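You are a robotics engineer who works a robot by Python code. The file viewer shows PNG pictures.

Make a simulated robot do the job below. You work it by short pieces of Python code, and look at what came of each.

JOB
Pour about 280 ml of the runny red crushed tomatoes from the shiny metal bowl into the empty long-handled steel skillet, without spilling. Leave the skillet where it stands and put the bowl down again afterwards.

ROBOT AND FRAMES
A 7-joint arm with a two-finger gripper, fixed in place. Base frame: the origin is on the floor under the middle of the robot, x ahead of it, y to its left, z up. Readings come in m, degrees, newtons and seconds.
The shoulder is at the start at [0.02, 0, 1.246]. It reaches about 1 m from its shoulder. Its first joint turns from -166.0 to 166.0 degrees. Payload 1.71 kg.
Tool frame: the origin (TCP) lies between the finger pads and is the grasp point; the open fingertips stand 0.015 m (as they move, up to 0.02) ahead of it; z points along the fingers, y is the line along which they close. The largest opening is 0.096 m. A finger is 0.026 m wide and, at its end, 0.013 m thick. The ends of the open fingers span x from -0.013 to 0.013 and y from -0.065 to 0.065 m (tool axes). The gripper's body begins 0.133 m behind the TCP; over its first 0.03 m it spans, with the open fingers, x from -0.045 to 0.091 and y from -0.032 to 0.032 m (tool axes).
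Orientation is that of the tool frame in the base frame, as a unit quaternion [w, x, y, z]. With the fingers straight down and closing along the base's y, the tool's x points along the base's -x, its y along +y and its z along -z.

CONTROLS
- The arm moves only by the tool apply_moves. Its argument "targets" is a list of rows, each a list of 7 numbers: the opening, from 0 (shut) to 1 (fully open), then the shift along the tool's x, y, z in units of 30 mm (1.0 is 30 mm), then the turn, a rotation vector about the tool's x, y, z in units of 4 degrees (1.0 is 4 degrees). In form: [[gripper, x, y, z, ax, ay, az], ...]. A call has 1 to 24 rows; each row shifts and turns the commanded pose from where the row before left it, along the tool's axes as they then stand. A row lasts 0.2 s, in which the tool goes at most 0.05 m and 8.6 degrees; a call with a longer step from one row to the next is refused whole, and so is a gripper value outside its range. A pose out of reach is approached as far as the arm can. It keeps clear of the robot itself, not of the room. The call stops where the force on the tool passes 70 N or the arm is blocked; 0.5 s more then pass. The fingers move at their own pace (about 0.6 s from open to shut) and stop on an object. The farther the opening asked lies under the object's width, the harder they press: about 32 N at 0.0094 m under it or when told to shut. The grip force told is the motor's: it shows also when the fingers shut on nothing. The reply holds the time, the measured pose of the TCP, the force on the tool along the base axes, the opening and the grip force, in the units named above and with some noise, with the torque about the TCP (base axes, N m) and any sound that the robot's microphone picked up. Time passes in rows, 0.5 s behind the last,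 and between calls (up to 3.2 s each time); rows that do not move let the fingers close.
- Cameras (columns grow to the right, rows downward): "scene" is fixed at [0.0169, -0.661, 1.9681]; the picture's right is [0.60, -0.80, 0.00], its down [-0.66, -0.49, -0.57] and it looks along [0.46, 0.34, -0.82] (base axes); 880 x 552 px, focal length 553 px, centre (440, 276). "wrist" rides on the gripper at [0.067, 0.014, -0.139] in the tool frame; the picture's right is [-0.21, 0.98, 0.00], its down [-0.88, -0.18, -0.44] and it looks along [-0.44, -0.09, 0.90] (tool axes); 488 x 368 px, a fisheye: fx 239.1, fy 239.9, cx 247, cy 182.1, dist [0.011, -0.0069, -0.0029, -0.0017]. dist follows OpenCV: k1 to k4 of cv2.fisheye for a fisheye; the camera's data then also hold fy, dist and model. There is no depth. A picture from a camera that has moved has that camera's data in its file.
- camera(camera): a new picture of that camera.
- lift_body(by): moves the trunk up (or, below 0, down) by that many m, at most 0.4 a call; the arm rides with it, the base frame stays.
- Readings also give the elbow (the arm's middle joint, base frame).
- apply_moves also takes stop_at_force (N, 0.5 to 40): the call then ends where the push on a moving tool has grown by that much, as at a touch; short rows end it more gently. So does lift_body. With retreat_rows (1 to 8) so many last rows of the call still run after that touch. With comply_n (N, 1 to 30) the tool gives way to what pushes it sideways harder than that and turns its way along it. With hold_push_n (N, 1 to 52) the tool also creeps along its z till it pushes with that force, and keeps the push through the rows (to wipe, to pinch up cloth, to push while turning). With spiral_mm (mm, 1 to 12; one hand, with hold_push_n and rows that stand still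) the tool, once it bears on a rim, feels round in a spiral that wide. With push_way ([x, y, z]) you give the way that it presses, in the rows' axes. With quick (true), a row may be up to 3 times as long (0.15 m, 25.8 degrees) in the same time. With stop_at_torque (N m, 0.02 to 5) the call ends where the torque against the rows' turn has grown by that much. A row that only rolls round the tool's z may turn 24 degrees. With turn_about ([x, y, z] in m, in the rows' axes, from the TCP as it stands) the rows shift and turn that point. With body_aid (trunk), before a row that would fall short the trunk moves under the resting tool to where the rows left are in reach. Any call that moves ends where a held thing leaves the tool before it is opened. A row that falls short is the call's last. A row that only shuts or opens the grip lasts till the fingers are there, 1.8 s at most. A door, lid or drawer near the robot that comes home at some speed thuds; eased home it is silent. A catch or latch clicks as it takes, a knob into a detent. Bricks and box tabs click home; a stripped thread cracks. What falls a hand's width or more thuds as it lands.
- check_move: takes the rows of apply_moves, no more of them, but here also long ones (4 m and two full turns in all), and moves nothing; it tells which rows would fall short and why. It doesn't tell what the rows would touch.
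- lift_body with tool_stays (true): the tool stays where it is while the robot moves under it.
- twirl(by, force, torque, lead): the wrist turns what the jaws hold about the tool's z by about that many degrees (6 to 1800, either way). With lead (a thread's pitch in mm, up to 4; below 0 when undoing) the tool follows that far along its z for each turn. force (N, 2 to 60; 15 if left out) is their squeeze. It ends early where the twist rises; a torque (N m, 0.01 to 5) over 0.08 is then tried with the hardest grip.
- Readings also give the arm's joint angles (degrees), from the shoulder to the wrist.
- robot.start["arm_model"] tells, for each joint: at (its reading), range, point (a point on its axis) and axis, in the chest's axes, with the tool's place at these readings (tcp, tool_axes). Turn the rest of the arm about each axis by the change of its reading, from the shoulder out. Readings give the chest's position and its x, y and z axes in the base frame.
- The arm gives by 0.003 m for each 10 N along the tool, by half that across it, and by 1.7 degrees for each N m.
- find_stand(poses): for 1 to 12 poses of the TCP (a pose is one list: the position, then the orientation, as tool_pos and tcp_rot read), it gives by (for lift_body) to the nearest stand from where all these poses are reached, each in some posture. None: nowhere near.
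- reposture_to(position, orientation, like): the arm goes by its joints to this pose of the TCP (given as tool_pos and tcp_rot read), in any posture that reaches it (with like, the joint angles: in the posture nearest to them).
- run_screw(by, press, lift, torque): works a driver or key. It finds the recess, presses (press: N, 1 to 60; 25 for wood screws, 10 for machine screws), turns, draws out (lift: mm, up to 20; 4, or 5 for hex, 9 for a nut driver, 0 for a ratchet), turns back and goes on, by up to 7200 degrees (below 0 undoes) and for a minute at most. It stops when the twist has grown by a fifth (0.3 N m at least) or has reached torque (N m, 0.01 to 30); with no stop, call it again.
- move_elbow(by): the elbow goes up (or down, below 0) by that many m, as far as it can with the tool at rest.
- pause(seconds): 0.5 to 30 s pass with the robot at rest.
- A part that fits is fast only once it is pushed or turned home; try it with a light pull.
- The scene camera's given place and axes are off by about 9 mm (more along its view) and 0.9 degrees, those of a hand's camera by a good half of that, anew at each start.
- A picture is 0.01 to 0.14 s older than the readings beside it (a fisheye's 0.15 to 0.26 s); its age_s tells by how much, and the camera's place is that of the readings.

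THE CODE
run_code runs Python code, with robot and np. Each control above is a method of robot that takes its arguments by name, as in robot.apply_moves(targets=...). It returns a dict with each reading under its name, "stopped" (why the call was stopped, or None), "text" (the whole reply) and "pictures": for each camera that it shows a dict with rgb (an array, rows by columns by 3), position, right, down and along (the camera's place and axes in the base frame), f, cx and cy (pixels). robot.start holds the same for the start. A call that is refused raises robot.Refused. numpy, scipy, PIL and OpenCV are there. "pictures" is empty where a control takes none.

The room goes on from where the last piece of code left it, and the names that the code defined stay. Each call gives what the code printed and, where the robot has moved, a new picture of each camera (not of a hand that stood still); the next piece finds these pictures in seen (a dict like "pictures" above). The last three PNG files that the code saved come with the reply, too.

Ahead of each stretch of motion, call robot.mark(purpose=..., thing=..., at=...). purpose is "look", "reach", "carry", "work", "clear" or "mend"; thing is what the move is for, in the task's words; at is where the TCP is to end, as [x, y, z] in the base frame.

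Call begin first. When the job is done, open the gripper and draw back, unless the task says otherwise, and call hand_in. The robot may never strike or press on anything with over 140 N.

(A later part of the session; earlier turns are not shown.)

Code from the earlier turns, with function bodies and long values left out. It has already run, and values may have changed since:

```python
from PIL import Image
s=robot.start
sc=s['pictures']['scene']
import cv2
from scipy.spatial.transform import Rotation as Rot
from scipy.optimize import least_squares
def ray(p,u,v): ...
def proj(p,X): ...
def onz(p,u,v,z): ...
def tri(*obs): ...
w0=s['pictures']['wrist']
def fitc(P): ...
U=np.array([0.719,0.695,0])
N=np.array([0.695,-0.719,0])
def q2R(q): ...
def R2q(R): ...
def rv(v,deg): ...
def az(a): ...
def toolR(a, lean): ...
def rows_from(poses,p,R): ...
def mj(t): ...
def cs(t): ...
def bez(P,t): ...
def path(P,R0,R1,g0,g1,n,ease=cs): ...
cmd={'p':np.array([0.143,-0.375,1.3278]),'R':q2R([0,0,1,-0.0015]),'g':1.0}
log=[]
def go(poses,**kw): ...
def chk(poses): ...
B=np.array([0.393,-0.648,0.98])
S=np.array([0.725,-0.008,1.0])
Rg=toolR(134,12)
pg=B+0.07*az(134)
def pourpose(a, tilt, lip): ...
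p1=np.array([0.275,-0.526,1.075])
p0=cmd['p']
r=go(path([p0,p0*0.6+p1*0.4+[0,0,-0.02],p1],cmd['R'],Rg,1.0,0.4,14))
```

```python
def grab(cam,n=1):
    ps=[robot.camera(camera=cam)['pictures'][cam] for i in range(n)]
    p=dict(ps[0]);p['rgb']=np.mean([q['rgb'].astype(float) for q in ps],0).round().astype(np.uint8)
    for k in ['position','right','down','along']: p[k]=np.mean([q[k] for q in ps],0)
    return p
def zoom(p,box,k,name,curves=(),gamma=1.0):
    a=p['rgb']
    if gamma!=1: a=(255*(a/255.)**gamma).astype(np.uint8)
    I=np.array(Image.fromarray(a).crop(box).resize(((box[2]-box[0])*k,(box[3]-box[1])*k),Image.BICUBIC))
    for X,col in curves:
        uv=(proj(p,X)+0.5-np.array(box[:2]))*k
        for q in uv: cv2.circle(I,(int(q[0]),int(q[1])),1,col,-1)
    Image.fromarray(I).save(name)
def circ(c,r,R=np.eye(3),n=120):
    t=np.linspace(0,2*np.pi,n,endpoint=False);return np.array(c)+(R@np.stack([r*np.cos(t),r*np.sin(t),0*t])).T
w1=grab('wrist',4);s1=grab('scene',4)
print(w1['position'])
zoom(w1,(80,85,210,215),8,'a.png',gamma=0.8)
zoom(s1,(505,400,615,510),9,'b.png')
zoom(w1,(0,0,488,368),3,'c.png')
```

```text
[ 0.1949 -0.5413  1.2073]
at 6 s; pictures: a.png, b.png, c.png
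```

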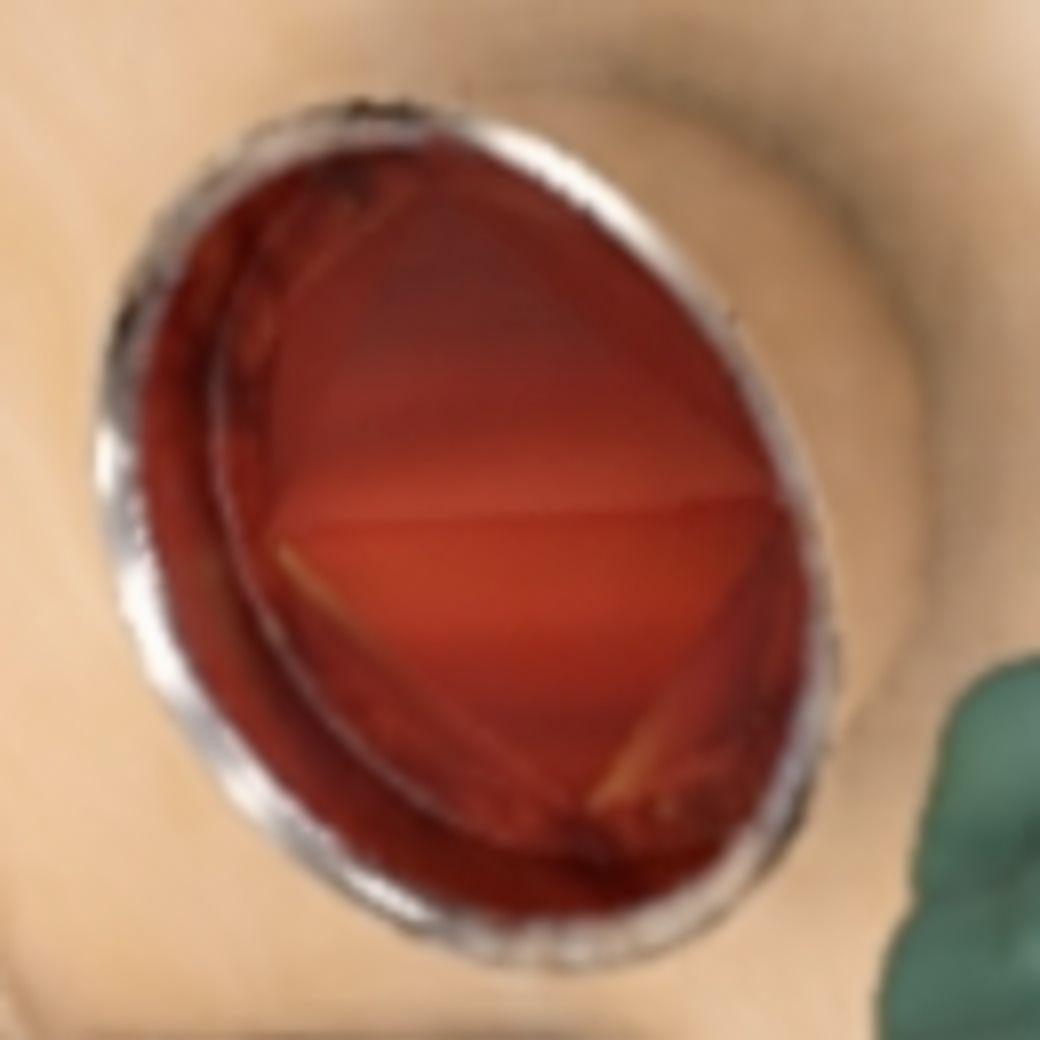

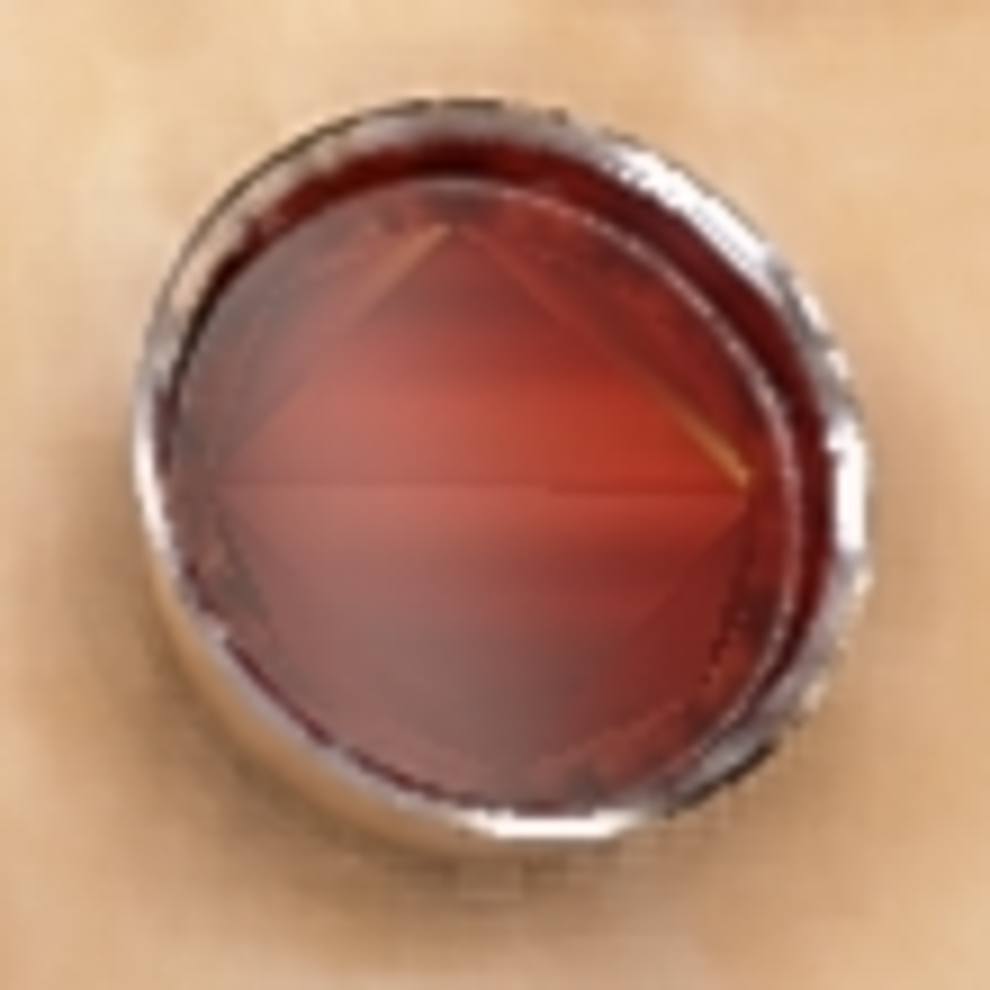

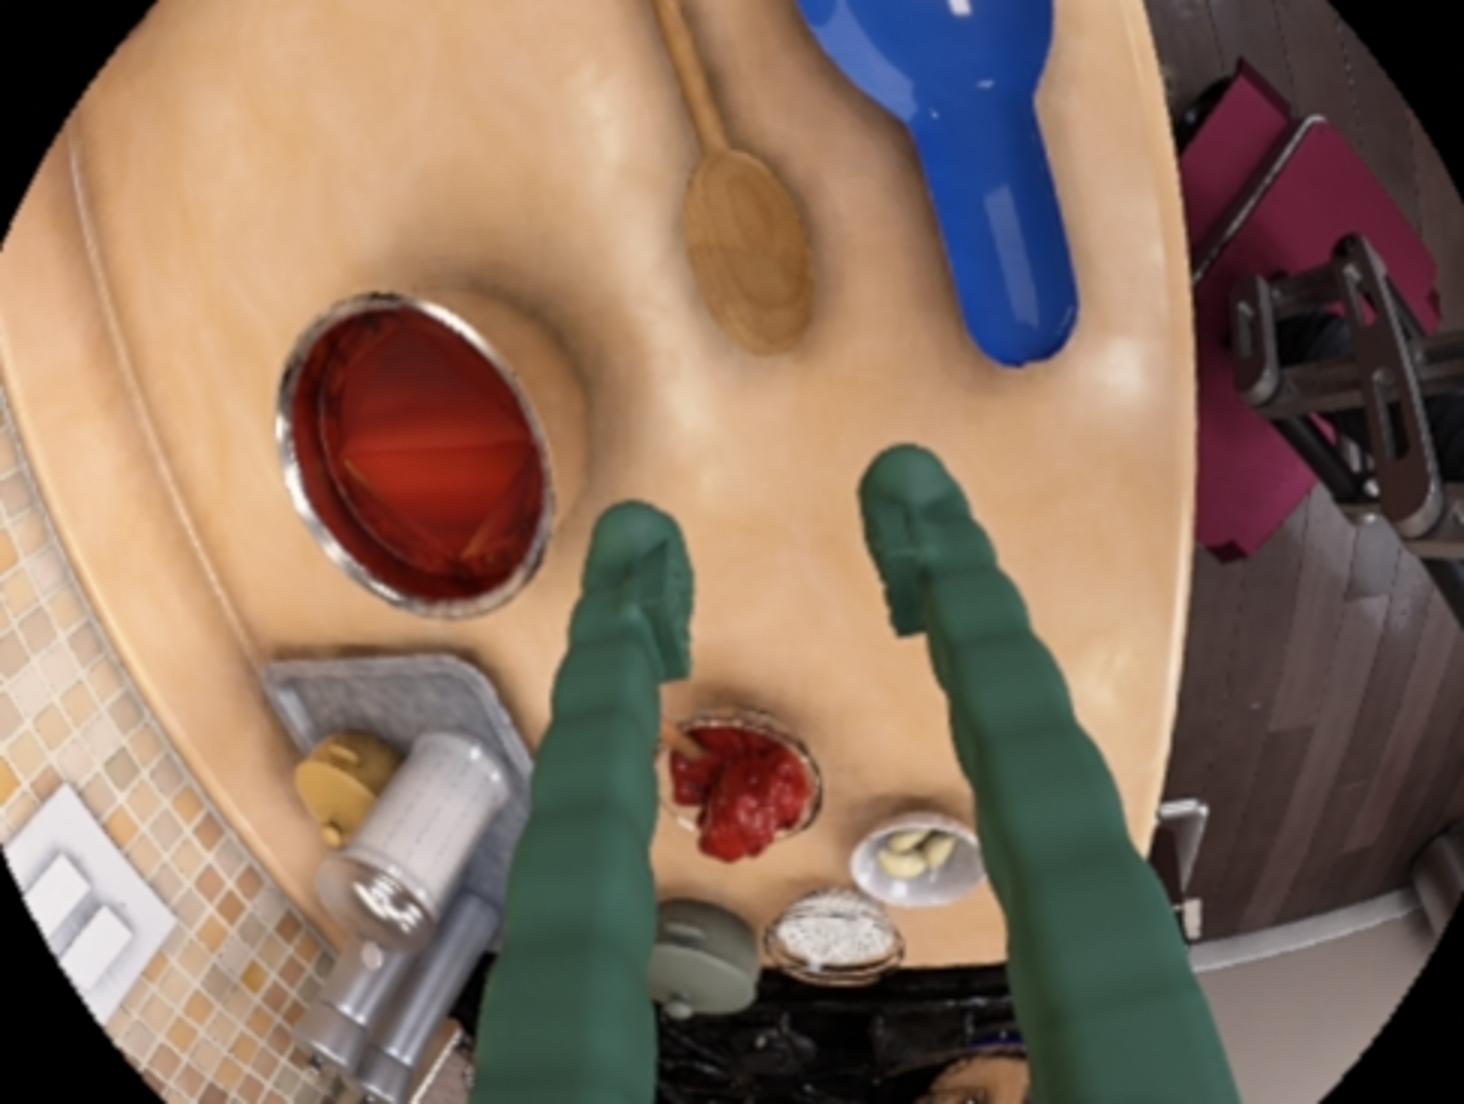

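```python
def pts(box,k,L): return [(box[0]+x/k-.5,box[1]+y/k-.5) for x,y in L]
rim_w1=pts((80,85),8,[(380,98),(290,115),(200,175),(130,280),(98,400),(100,520),(135,650),(215,790),(320,890),(440,950),(570,973),(690,940),(780,860),(828,750),(835,640),(808,490),(750,350),(680,250),(600,175),(500,120)])
liq_w1=pts((80,85),8,[(240,280),(217,370),(218,470),(245,580),(290,665),(360,755),(440,815)])
rim_s1=pts((505,400),9,[(460,97),(340,120),(230,190),(160,300),(133,430),(150,550),(210,660),(310,760),(430,822),(560,843),(690,812),(790,735),(855,620),(869,490),(845,370),(780,255),(690,170),(580,115)])
liq_s1=pts((505,400),9,[(450,176),(540,197),(630,247),(710,320),(770,420),(793,520),(780,620),(730,710),(340,195),(260,250),(195,340)])
rim_w0=pts((120,170),10,[(340,340),(260,375),(205,440),(185,520),(200,610),(250,685),(290,712),(690,690),(660,738)])
def cres(x,obs):
    out=[]
    for p,L,wt in obs:
        uv=proj(p,circ(x[:3],x[3],n=1440))
        for q in L: 
            d=np.linalg.norm(uv-q,axis=1);i=d.argmin();t=uv[(i+1)%1440]-uv[i-1];t/=np.linalg.norm(t)
            e=q-uv[i];out.append(wt*(t[0]*e[1]-t[1]*e[0]))
    return np.array(out)
for nm,obs in [('w1+s',[(w1,rim_w1,1),(s1,rim_s1,1)]),('w1+w0',[(w1,rim_w1,1),(w0,rim_w0,1)]),('all',[(w1,rim_w1,1),(w0,rim_w0,.5),(s1,rim_s1,.3)]),('liq',[(w1,liq_w1,1),(s1,liq_s1,1)])]:
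    f=least_squares(cres,[0.39,-0.648,0.98,0.07],args=(obs,),diff_step=1e-4);print(nm,f.x,np.std(f.fun))
for z in [0.96,0.97,0.98,0.99,1.0]:
    print(z,fitc([onz(w1,u,v,z) for u,v in rim_w1]),fitc([onz(w1,u,v,z-0.018) for u,v in liq_w1]))
def T3(x,y):return (x/3-.5,y/3-.5)
for n,a,b,c in [('garlic',(441,330),T3(876,663),T3(917,852)),('salt',(464.3,296.5),T3(898,744),T3(833,932)),('bluetip',(424,466),T3(655,440),T3(1025,366)),('spoontip',(477,469.5),T3(578,520),T3(772,354)),('spoonneck',(486,518),T3(487,475),T3(715,150)),('knob',(511.7,267.2),T3(862,844),T3(679,1008))]:
    print(n,tri((sc,*a),(w1,*c)),tri((w0,*b),(w1,*c)))
```

```text
w1+s [ 0.388  -0.6499  0.9829  0.0744] 1.7692310983632418
w1+w0 [ 0.4012 -0.6597  0.9656  0.0805] 1.198325526572701
all [ 0.3872 -0.6514  0.9821  0.0752] 0.8528750965637801
liq [ 0.3876 -0.6475  0.9638  0.0642] 1.062350057037033
0.96 (array([ 0.4063, -0.6626]), np.float64(0.08290601602020539), np.float64(0.001304554738117277)) (array([ 0.4   , -0.6582]), np.float64(0.07146194268202403), np.float64(0.00023011458442096338))
0.97 (array([ 0.3977, -0.6577]), np.float64(0.07955356895105237), np.float64(0.001251802827962919)) (array([ 0.3922, -0.6538]), np.float64(0.06876831498951594), np.float64(0.00022144083453702477))
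0.98 (array([ 0.3892, -0.6528]), np.float64(0.07620112188189555), np.float64(0.0011990509178085604)) (array([ 0.3845, -0.6494]), np.float64(0.06607468729701944), np.float64(0.00021276708465310055))
0.99 (array([ 0.3806, -0.6479]), np.float64(0.07284867481274168), np.float64(0.001146299007654199)) (array([ 0.3768, -0.645 ]), np.float64(0.06338105960452771), np.float64(0.00020409333476912564))
1.0 (array([ 0.3721, -0.643 ]), np.float64(0.06949622774358598), np.float64(0.001093547097499833)) (array([ 0.3691, -0.6406]), np.float64(0.06068743191202903), np.float64(0.00019541958488517887))
garlic (array([ 0.4864, -0.3053,  0.9153]), [np.float64(0.006049972004294161), np.float64(0.0060499720042940805)]) (array([ 0.4659, -0.3189,  0.9383]), [np.float64(0.004826617757763763), np.float64(0.004826617757763915)])
salt (array([ 0.5787, -0.3011,  0.9326]), [np.float64(0.006053526864648887), np.float64(0.006053526864648777)]) (array([ 0.5634, -0.3076,  0.9464]), [np.float64(0.0046743073076809735), np.float64(0.0046743073076810845)])
bluetip (array([ 0.2154, -0.4804,  1.0105]), [np.float64(0.005157124115953132), np.float64(0.005157124115953186)]) (array([ 0.2223, -0.463 ,  0.9412]), [np.float64(0.004321675293522499), np.float64(0.00432167529352246)])
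spoontip (array([ 0.2841, -0.5434,  0.9227]), [np.float64(0.00667960723484214), np.float64(0.006679607234841985)]) (array([ 0.2772, -0.5437,  0.9349]), [np.float64(0.003408896040407535), np.float64(0.003408896040407451)])
spoonneck (array([ 0.2205, -0.6024,  0.9548]), [np.float64(0.0044349286221973035), np.float64(0.0044349286221974345)]) (array([ 0.2178, -0.599 ,  0.956 ]), [np.float64(0.0019366254785404928), np.float64(0.0019366254785404139)])
knob (array([ 0.6725, -0.3593,  0.9903]), [np.float64(0.0057092988018260255), np.float64(0.005709298801825985)]) (array([ 0.6506, -0.3608,  0.9986]), [np.float64(0.0012931080841832555), np.float64(0.0012931080841830373)])
at 6 s; pictures: none, as the robot has not moved
```

```python
sil_w1=pts((80,85),8,[(450,97),(520,86),(600,90),(700,125),(790,185),(870,280),(920,400),(930,500),(920,620),(880,715),(845,755)])
c0=np.array([0.3875,-0.6515])
# for each silhouette ray: radius as function of height; the profile lies under each curve and touches it
zs=np.arange(0.91,0.986,0.005)
print(zs)
for u,v in sil_w1:
    print(np.array([np.linalg.norm(onz(w1,u,v,z)[:2]-c0) for z in zs]).round(3))
sil_s=pts((505,400),9,[(150,600),(200,700),(270,775),(350,825),(430,853),(500,860)])
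c1=fitc([onz(s1,u,v,0.982) for u,v in rim_s1]);print(c1)
for u,v in sil_s:
    print(np.array([np.linalg.norm(onz(s1,u,v,z)[:2]-c1[0]) for z in zs]).round(3))
a=w1['rgb'].astype(float)
g=np.clip((a-np.array([130,90,55]))*2.6,0,255).astype(np.uint8)
zoom(dict(w1,rgb=g),(100,75,220,215),8,'a.png')
```

```text
[0.91  0.915 0.92  0.925 0.93  0.935 0.94  0.945 0.95  0.955 0.96  0.965 0.97  0.975 0.98  0.985]
[0.074 0.073 0.072 0.071 0.071 0.07  0.07  0.07  0.071 0.071 0.072 0.073 0.074 0.075 0.077 0.079]
[0.069 0.068 0.068 0.069 0.069 0.069 0.07  0.071 0.072 0.073 0.075 0.076 0.078 0.08  0.082 0.084]
[0.064 0.065 0.066 0.067 0.068 0.07  0.071 0.073 0.074 0.076 0.078 0.08  0.082 0.084 0.087 0.089]
[0.06  0.062 0.064 0.066 0.068 0.07  0.072 0.074 0.077 0.079 0.082 0.084 0.086 0.089 0.092 0.094]
[0.059 0.061 0.063 0.066 0.069 0.071 0.074 0.076 0.079 0.082 0.084 0.087 0.09  0.092 0.095 0.098]
[0.058 0.061 0.064 0.066 0.069 0.072 0.075 0.077 0.08  0.083 0.086 0.088 0.091 0.094 0.097 0.099]
[0.059 0.061 0.064 0.066 0.069 0.072 0.074 0.077 0.079 0.082 0.085 0.087 0.09  0.093 0.095 0.098]
[0.06  0.062 0.064 0.066 0.068 0.07  0.072 0.075 0.077 0.08  0.082 0.085 0.087 0.09  0.092 0.095]
[0.065 0.066 0.067 0.068 0.069 0.07  0.072 0.073 0.075 0.077 0.079 0.081 0.083 0.085 0.088 0.09 ]
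[0.071 0.071 0.071 0.071 0.071 0.071 0.071 0.072 0.073 0.074 0.075 0.076 0.078 0.08  0.081 0.083]
[0.075 0.074 0.073 0.072 0.071 0.071 0.071 0.071 0.071 0.071 0.072 0.073 0.074 0.076 0.077 0.079]
(array([ 0.3924, -0.6479]), np.float64(0.07311859416855702), np.float64(0.0006168777371897118))
[0.062 0.063 0.064 0.065 0.066 0.067 0.068 0.069 0.07  0.071 0.072 0.073 0.075 0.076 0.077 0.078]
[0.06  0.061 0.063 0.064 0.065 0.067 0.068 0.069 0.071 0.072 0.074 0.075 0.076 0.078 0.079 0.08 ]
[0.059 0.06  0.062 0.063 0.065 0.066 0.068 0.069 0.071 0.072 0.074 0.075 0.077 0.078 0.08  0.081]
[0.059 0.06  0.062 0.063 0.065 0.066 0.067 0.069 0.07  0.072 0.073 0.075 0.076 0.078 0.079 0.081]
[0.059 0.061 0.062 0.063 0.065 0.066 0.067 0.069 0.07  0.071 0.073 0.074 0.076 0.077 0.078 0.08 ]
[0.06  0.061 0.062 0.064 0.065 0.066 0.067 0.068 0.069 0.071 0.072 0.073 0.074 0.076 0.077 0.078]
at 6 s; pictures: a.png
```

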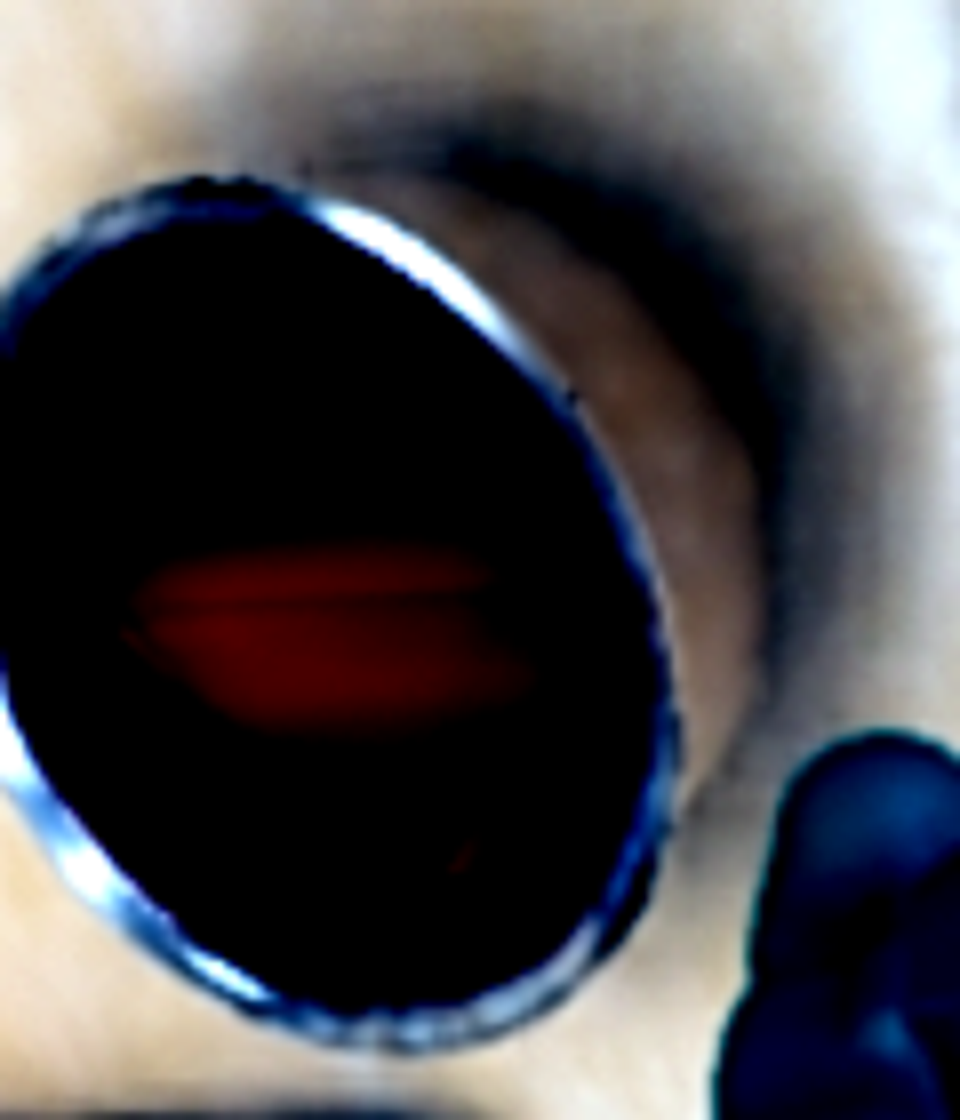

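```python
B=np.array([0.388,-0.651,0.982])
Rg=toolR(134,10);pg=B+0.071*az(134)
pre=pg-0.048*Rg[:,2]
p0=cmd['p']
r=go(path([p0,pre+[-0.015,0.015,0.025],pre],cmd['R'],Rg,0.4,0.36,8))
w2=grab('wrist',4);s2=grab('scene',4)
zoom(w2,(60,60,330,300),4,'a.png',gamma=0.8)
zoom(s2,(460,380,615,510),7,'b.png')
```

```text
time: 8.5
tool_pos: [0.3328, -0.594, 1.028]
tcp_rot: [0.031, -0.373, 0.923, -0.083]
force: [0.8, -0.1, -0.1]
torque: [-0.02, -0.02, 0.02]
width: 0.0343
grip_force: 0.1
joint angles: [68.2, 50.3, 5.4, 79.7, -0.2, 39.9, -108.9]
elbow: [0.1447, -0.3075, 1.4738]
joints allow a turn about the tool's z of: [320.0, -100.0]
trunk travel left (down, up): [-0.325, 0.061]
chest position: [0.0208, -0.0004, 1.2462]
chest axes: [[0.9999, 0.0001, -0.0167], [-0.0001, 1.0, 0.0002], [0.0167, -0.0002, 0.9999]]
err [-0.0001 -0.0001 -0.0013] [-0.3079  0.0768 -0.0146]
at 8 s; pictures: scene, wrist, a.png, b.png
```

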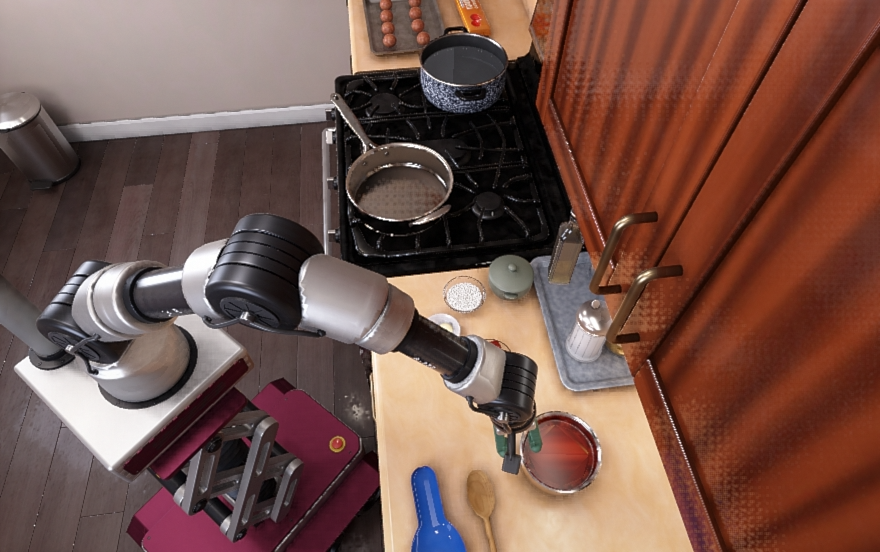

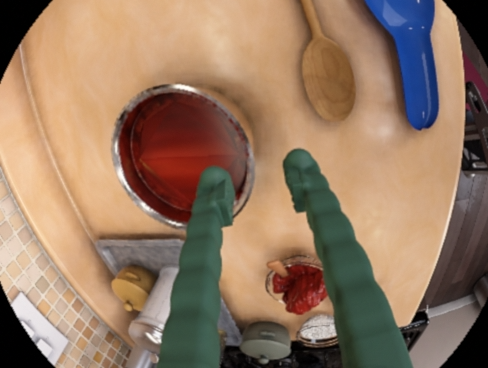

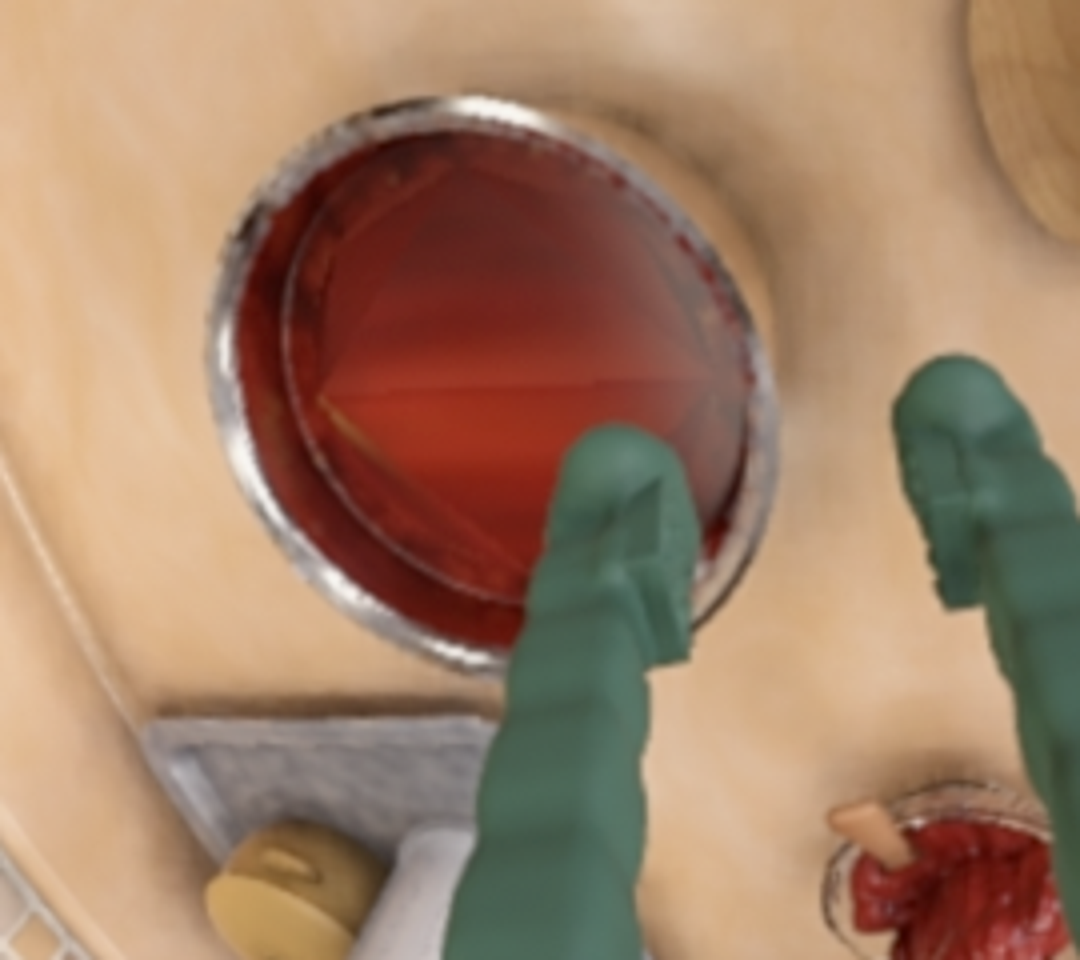

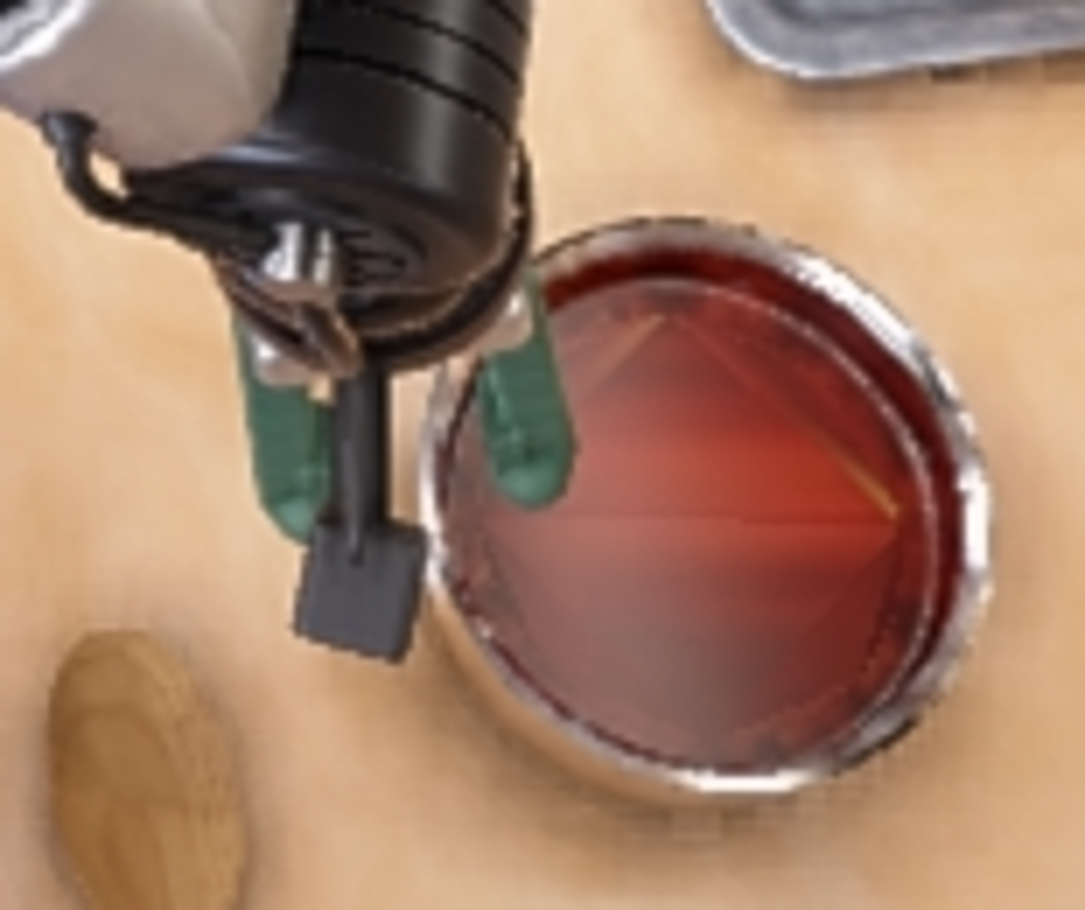

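```python
rim_w2=pts((60,60),4,[(440,96),(350,118),(280,170),(228,245),(207,340),(218,440),(262,530),(330,605),(410,655),(490,676),(720,608),(762,530),(779,440),(768,360),(735,285),(680,210),(610,148),(530,106)])
liq_w2=pts((60,60),4,[(325,215),(295,270),(286,340),(298,410),(325,478),(380,543),(450,587),(515,601)])
inn_w2=pts((60,60),4,[(440,131),(350,155),(280,208),(243,290),(238,370),(262,460),(320,545),(400,610),(490,647),(730,520),(753,430),(742,340),(690,240),(620,178),(530,138)])
zoom(w2,(0,0,488,368),3,'a.png')
zoom(w2,(170,130,350,250),6,'b.png',gamma=0.7,curves=[(cmd['p']+(cmd['R']@np.array([[x,y,z] for x in (-.013,.013) for y in (-.0172,.0172) for z in np.arange(-0.03,0.0201,0.005)]).T).T,(255,255,0))])
zoom(s2,(400,240,640,552),4,'c.png')
```

```text
at 8 s; pictures: a.png, b.png, c.png
```

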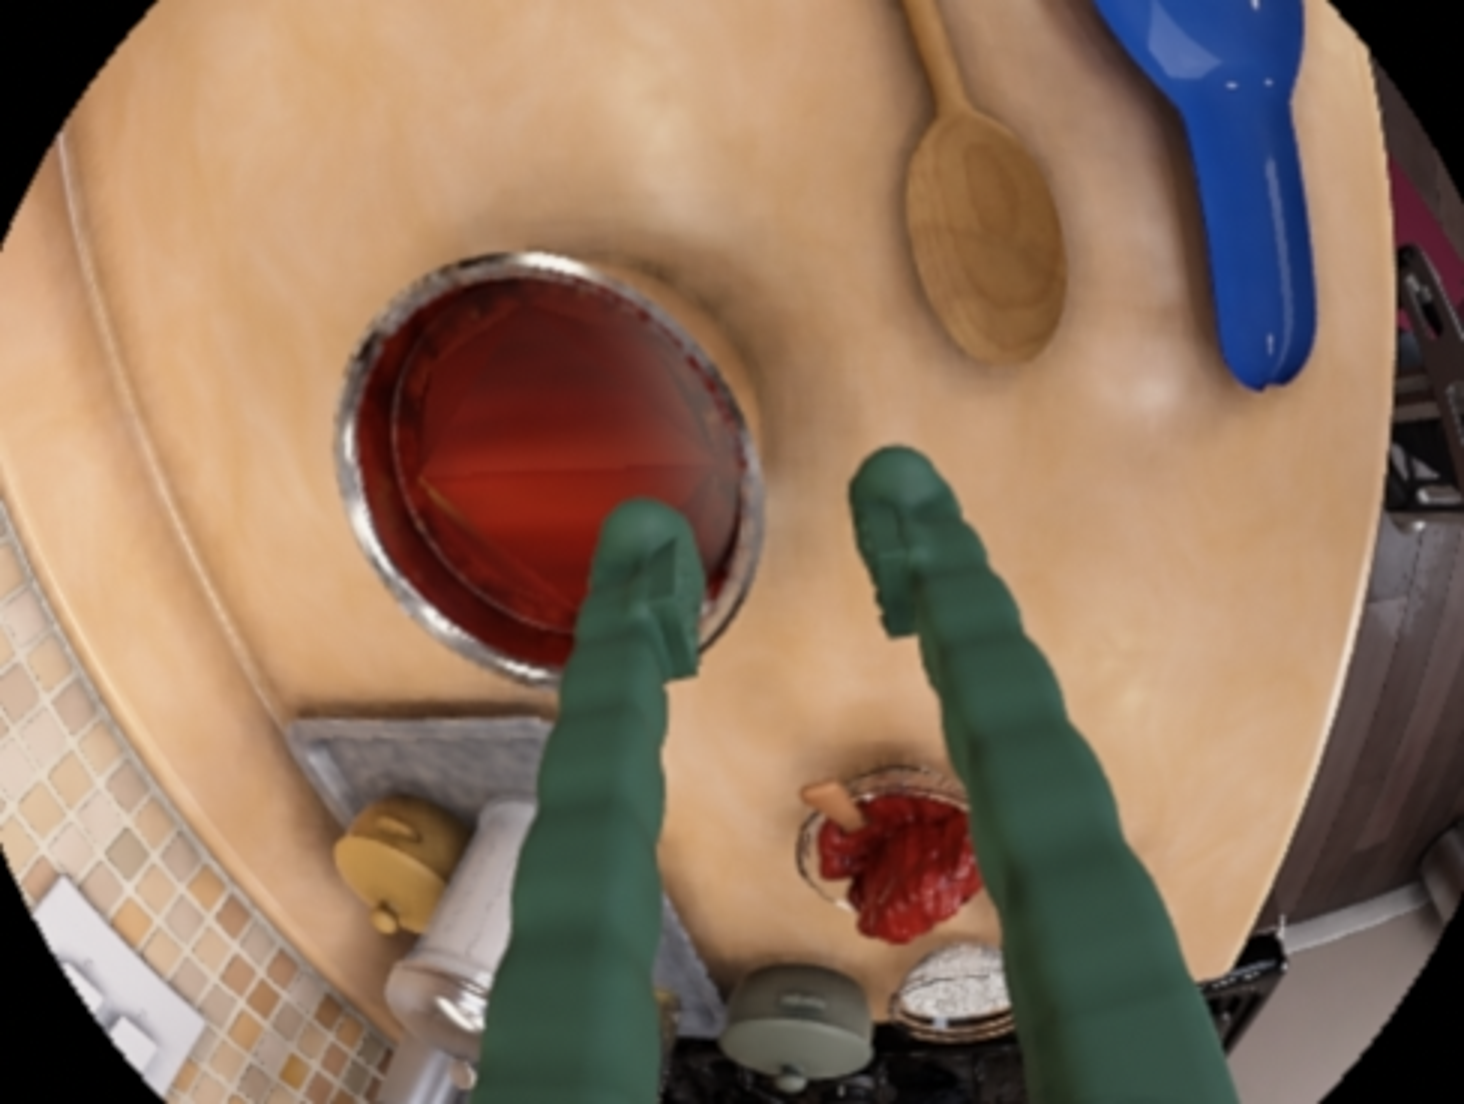

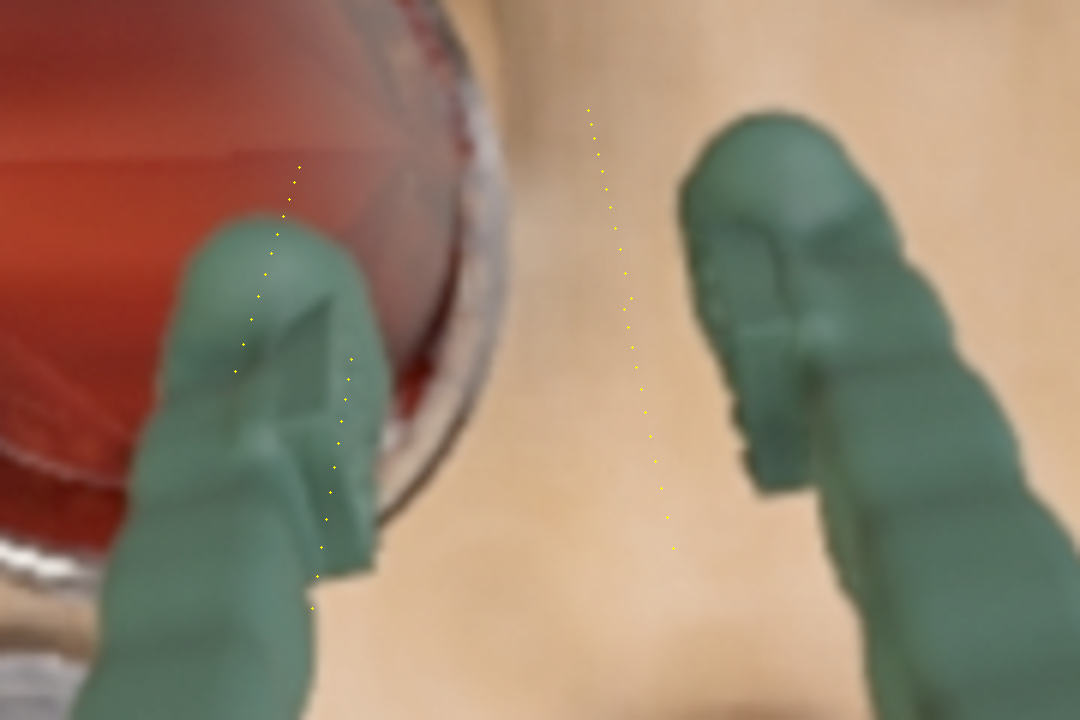

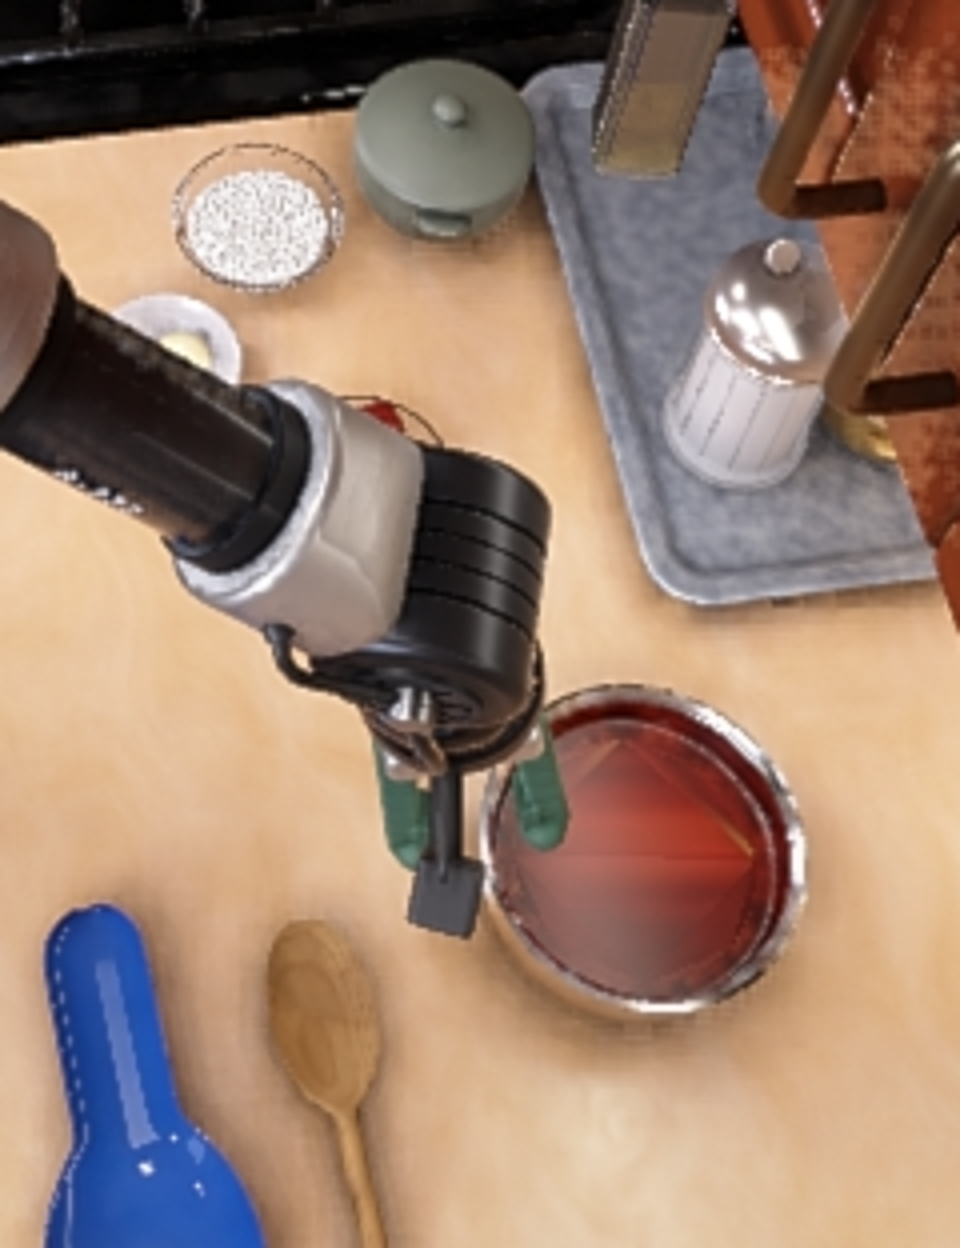

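```python
def corr(p,d):
    q=dict(p);M=np.c_[p['right'],p['down'],p['along']]
    q['position']=np.array(p['position'])+M@d[:3]
    M2=M@Rot.from_rotvec(d[3:]).as_matrix();q['right'],q['down'],q['along']=M2.T
    return q
# wrist camera in the tool frame, from the start data
R0=q2R(s['tcp_rot']);wt=dict(w0)
wt['position']=R0.T@(w0['position']-np.array(s['tool_pos']))
for k in ['right','down','along']: wt[k]=R0.T@w0[k]
print(wt['position'],wt['right'],wt['down'],wt['along'])
def P4(x,y):return (340+x/4-.5,230+y/4-.5)
def P6(x,y):return (170+x/6-.5,130+y/6-.5)
feat={'knob':[('s',P4(689,151)),(0,T3(862,844)),(1,T3(679,1006)),(2,T3(791,1079))],
'bluetip':[('s',P4(330,945)),(1,T3(1027,364)),(2,T3(1273,386))],
'spoontip':[('s',P4(548,960)),(0,T3(575,522)),(1,T3(772,354)),(2,T3(1010,365))],
'spoonneck':[('s',P4(582,1152)),(0,T3(487,475)),(1,T3(715,148)),(2,T3(955,108))],
'pastespoon':[('s',P4(682,644)),(0,T3(648,701)),(2,T3(815,792))],
'sugarknob':[('s',P4(1021,295)),(0,T3(662,930)),(1,T3(372,958))],
'yknob':[(1,T3(332,833)),(2,T3(385,920))],
'garlic':[('s',P4(405,401)),(0,T3(877,666)),(1,T3(920,859))],
'salt':[('s',P4(497,268)),(0,T3(898,744)),(1,T3(833,930))]}
Ws=[w0,w1,w2]
X0=[]
for n,L in feat.items(): X0+=list(tri(*[((sc if c=='s' else Ws[c]),*uv) for c,uv in L])[0])
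nf=len(feat)
def cres2(c,r,p,L,wt_):
    out=[]
    for u,v in L:
        X=onz(p,u,v,c[2]);e=X[:2]-c[:2];Y=np.r_[c[:2]+e/np.linalg.norm(e)*r,c[2]]
        t=np.array([-e[1],e[0],0]);a=proj(p,np.array([Y,Y+t*1e-3]));tt=a[1]-a[0];tt/=np.linalg.norm(tt);d=np.array([u,v])-a[0]
        out.append(wt_*(tt[0]*d[1]-tt[1]*d[0]))
    return out
def res(x):
    dw,ds=x[:6],x[6:12];W=[corr(w,dw) for w in Ws];Sx=corr(sc,ds);Wt=corr(wt,dw)
    o=list(dw[:3]/0.003)+list(dw[3:]/0.006)+list(ds[:3]/0.006)+list(ds[3:]/0.01)
    c=x[12:15];r=x[15];zl,rl=x[16:18]
    o+=cres2(c,r,W[1],rim_w1,.7)+cres2(c,r,W[2],rim_w2,.7)+cres2(c,r,W[0],rim_w0,.7)+cres2(c,r,Sx,rim_s1,1.0)
    cl=np.r_[c[:2],zl]
    o+=cres2(cl,rl,W[1],liq_w1,1)+cres2(cl,rl,W[2],liq_w2,1)+cres2(cl,rl,Sx,liq_s1,1.5)
    a=x[18:21];b=x[21:24]
    o+=list(proj(Wt,a*[1,-1,1])[0]-P6(372,568))+list(proj(Wt,a)[0]-P6(760,492))+[(a[1]-0.0175)/0.001]
    o+=list((proj(Wt,b*[1,-1,1])[0]-P6(265,215))/1.5)+list((proj(Wt,b)[0]-P6(775,112))/1.5)+[(b[2]-0.014)/0.004]
    for i,(n,L) in enumerate(feat.items()):
        X=x[24+3*i:27+3*i]
        for cc,uv in L: o+=list((proj(Sx if cc=='s' else W[cc],X)[0]-uv)/1.0)
    return np.array(o)
x0=np.r_[np.zeros(12),0.388,-0.651,0.982,0.074,0.963,0.065,-0.01,0.0175,-0.015,0.005,0.025,0.014,X0]
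f=least_squares(res,x0,x_scale=0.001,loss='soft_l1')
x=f.x;print('dw',x[:3],np.degrees(x[3:6]),'ds',x[6:9],np.degrees(x[9:12]));print('rim',x[12:16],'liq',x[16:18],'pads',x[18:24]);print(np.std(f.fun))
C=np.linalg.inv(f.jac.T@f.jac);print(np.sqrt(np.diag(C))[:24])
for i,n in enumerate(feat):print(n,x[24+3*i:27+3*i])
print(f.fun.round(1))
dw,ds=x[:6].copy(),x[6:12].copy()
```

```text
[ 0.0669  0.015  -0.1393] [-0.2067  0.9784 -0.0005] [-0.8762 -0.1854 -0.4449] [-0.4353 -0.0915  0.8956]
dw [-0.0099 -0.0027  0.0018] [ 0.2042  0.1594 -0.1458] ds [-0.0012 -0.0016 -0.0133] [-0.7271 -0.1782 -1.6745]
rim [ 0.3887 -0.6595  0.983   0.0738] liq [0.9627 0.0628] pads [-0.0009  0.0173 -0.0343  0.0151  0.0295  0.0145]
0.645953890701277
[0.0007 0.0029 0.0036 0.0038 0.0034 0.0048 0.0053 0.0058 0.0074 0.0054 0.0047 0.0061 0.0023 0.002  0.0041 0.0006 0.0042 0.0007 0.0051 0.001  0.007
 0.0031 0.0013 0.004 ]
knob [ 0.6636 -0.3675  0.9887]
bluetip [ 0.2217 -0.4713  0.9264]
spoontip [ 0.28   -0.5544  0.9262]
spoonneck [ 0.2228 -0.6174  0.924 ]
pastespoon [ 0.4254 -0.5253  0.9867]
sugarknob [ 0.6368 -0.5651  1.0752]
yknob [ 0.6963 -0.6374  0.9954]
garlic [ 0.4653 -0.3254  0.9382]
salt [ 0.5635 -0.3146  0.9395]
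[-3.3 -0.9  0.6  0.6  0.5 -0.4 -0.2 -0.3 -2.2 -1.3 -0.3 -2.9  0.7  0.3 -0.2 -0.4 -0.   0.3  0.6  0.9  0.7  0.1 -0.1 -0.4 -0.2  0.1 -0.   0.1  0.6
  0.9  1.1  1.  -0.  -0.7 -1.3 -0.7 -0.1  0.8  0.8  0.7  0.4 -0.6 -0.3 -0.8 -0.2 -0.  -0.4 -0.6 -0.1  0.6  0.2 -0.3 -0.6 -0.4  0.3  0.5 -0.  -0.2
  0.1 -0.  -0.4 -0.5 -0.7 -0.2  0.4  0.1  0.1  0.2  0.5  0.3 -0.1 -0.2 -0.4  0.   0.3  0.4  0.3  0.9  0.3 -0.1 -0.1 -0.4 -0.  -0.  -0.7 -0.1 -0.3
 -0.5  0.6  0.9  0.7 -0.7  1.  -0.  -1.  -0.9 -0.4  0.1  0.1  0.   1.   0.1  0.1  0.  -0.6  0.4  0.5 -0.2 -0.6 -0.1 -0.4  0.3  0.1  0.   0.1  0.1
  2.7 -0.1 -0.9  0.5  0.1 -1.   0.4 -0.8 -0.   0.2  0.3 -1.1  0.   0.4  0.2 -0.6  0.6 -0.  -0.7 -0.1  0.6  0.4 -0.  -0.4  1.2  0.2 -0.4  0.2 -0.4
 -0.3 -0.4  0.1 -0.  -0.1 -0.1 -0.3  0.3  0.2 -0.1 -0.1  0.1  0.1 -0.1 -0.3  0.3  0.3 -0.6 -0.8  0.3  0.2  0.1  0.2 -0.8 -0.2  0.3]
at 8 s; pictures: none, as the robot has not moved
```

```python
B=x[12:15].copy()
W2=corr(w2,dw);S2=corr(s2,ds)
def tool(P): return cmd['p']+(cmd['R']@np.array(P).T).T
fing=tool([[xx,yy,z] for xx in (-.013,.013) for yy in (-.0172,.0172,-.0302,.0302) for z in np.arange(-0.03,0.0151,0.005)])
zoom(S2,(470,390,615,510),8,'a.png',curves=[(fing,(255,255,0)),(circ(B,x[15]),(0,255,255))])
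zoom(W2,(90,60,350,260),5,'b.png',gamma=0.7,curves=[(fing,(255,255,0)),(circ(B,x[15]),(0,255,255)),(circ(B,0.067),(0,255,0)),(circ([B[0],B[1],x[16]],x[17]),(0,255,255))])
for z in [0.976,0.98,0.984]: print(z,fitc([onz(W2,u,v,z) for u,v in inn_w2]))
W1=corr(w1,dw)
print(zs)
for u,v in sil_w1:
    print(np.array([np.linalg.norm(onz(W1,u,v,z)[:2]-B[:2]) for z in zs]).round(3))
```

```text
0.976 (array([ 0.3895, -0.6599]), np.float64(0.06769499602597312), np.float64(0.0009529186997709205))
0.98 (array([ 0.3868, -0.6591]), np.float64(0.06623116638089412), np.float64(0.0009323128836255637))
0.984 (array([ 0.3841, -0.6582]), np.float64(0.06476733673581782), np.float64(0.0009117070674802009))
[0.91  0.915 0.92  0.925 0.93  0.935 0.94  0.945 0.95  0.955 0.96  0.965 0.97  0.975 0.98  0.985]
[0.074 0.073 0.072 0.071 0.07  0.07  0.07  0.07  0.07  0.07  0.071 0.072 0.073 0.074 0.076 0.077]
[0.068 0.068 0.068 0.068 0.068 0.068 0.069 0.07  0.071 0.072 0.073 0.075 0.077 0.078 0.08  0.082]
[0.063 0.064 0.065 0.066 0.067 0.068 0.07  0.071 0.073 0.075 0.077 0.079 0.081 0.083 0.085 0.087]
[0.059 0.061 0.062 0.064 0.066 0.068 0.071 0.073 0.075 0.077 0.08  0.082 0.085 0.087 0.09  0.092]
[0.057 0.059 0.062 0.064 0.067 0.069 0.072 0.075 0.077 0.08  0.082 0.085 0.088 0.09  0.093 0.096]
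[0.056 0.059 0.062 0.065 0.067 0.07  0.073 0.076 0.078 0.081 0.084 0.087 0.089 0.092 0.095 0.097]
[0.057 0.06  0.062 0.065 0.067 0.07  0.072 0.075 0.078 0.08  0.083 0.086 0.088 0.091 0.094 0.096]
[0.058 0.06  0.062 0.064 0.066 0.069 0.071 0.073 0.075 0.078 0.08  0.083 0.085 0.088 0.09  0.093]
[0.064 0.065 0.066 0.067 0.068 0.069 0.071 0.072 0.074 0.076 0.077 0.079 0.082 0.084 0.086 0.088]
[0.071 0.07  0.07  0.07  0.07  0.07  0.07  0.071 0.072 0.073 0.074 0.075 0.077 0.078 0.08  0.082]
[0.074 0.073 0.072 0.071 0.07  0.07  0.07  0.07  0.07  0.07  0.071 0.072 0.073 0.074 0.076 0.077]
at 8 s; pictures: a.png, b.png
```

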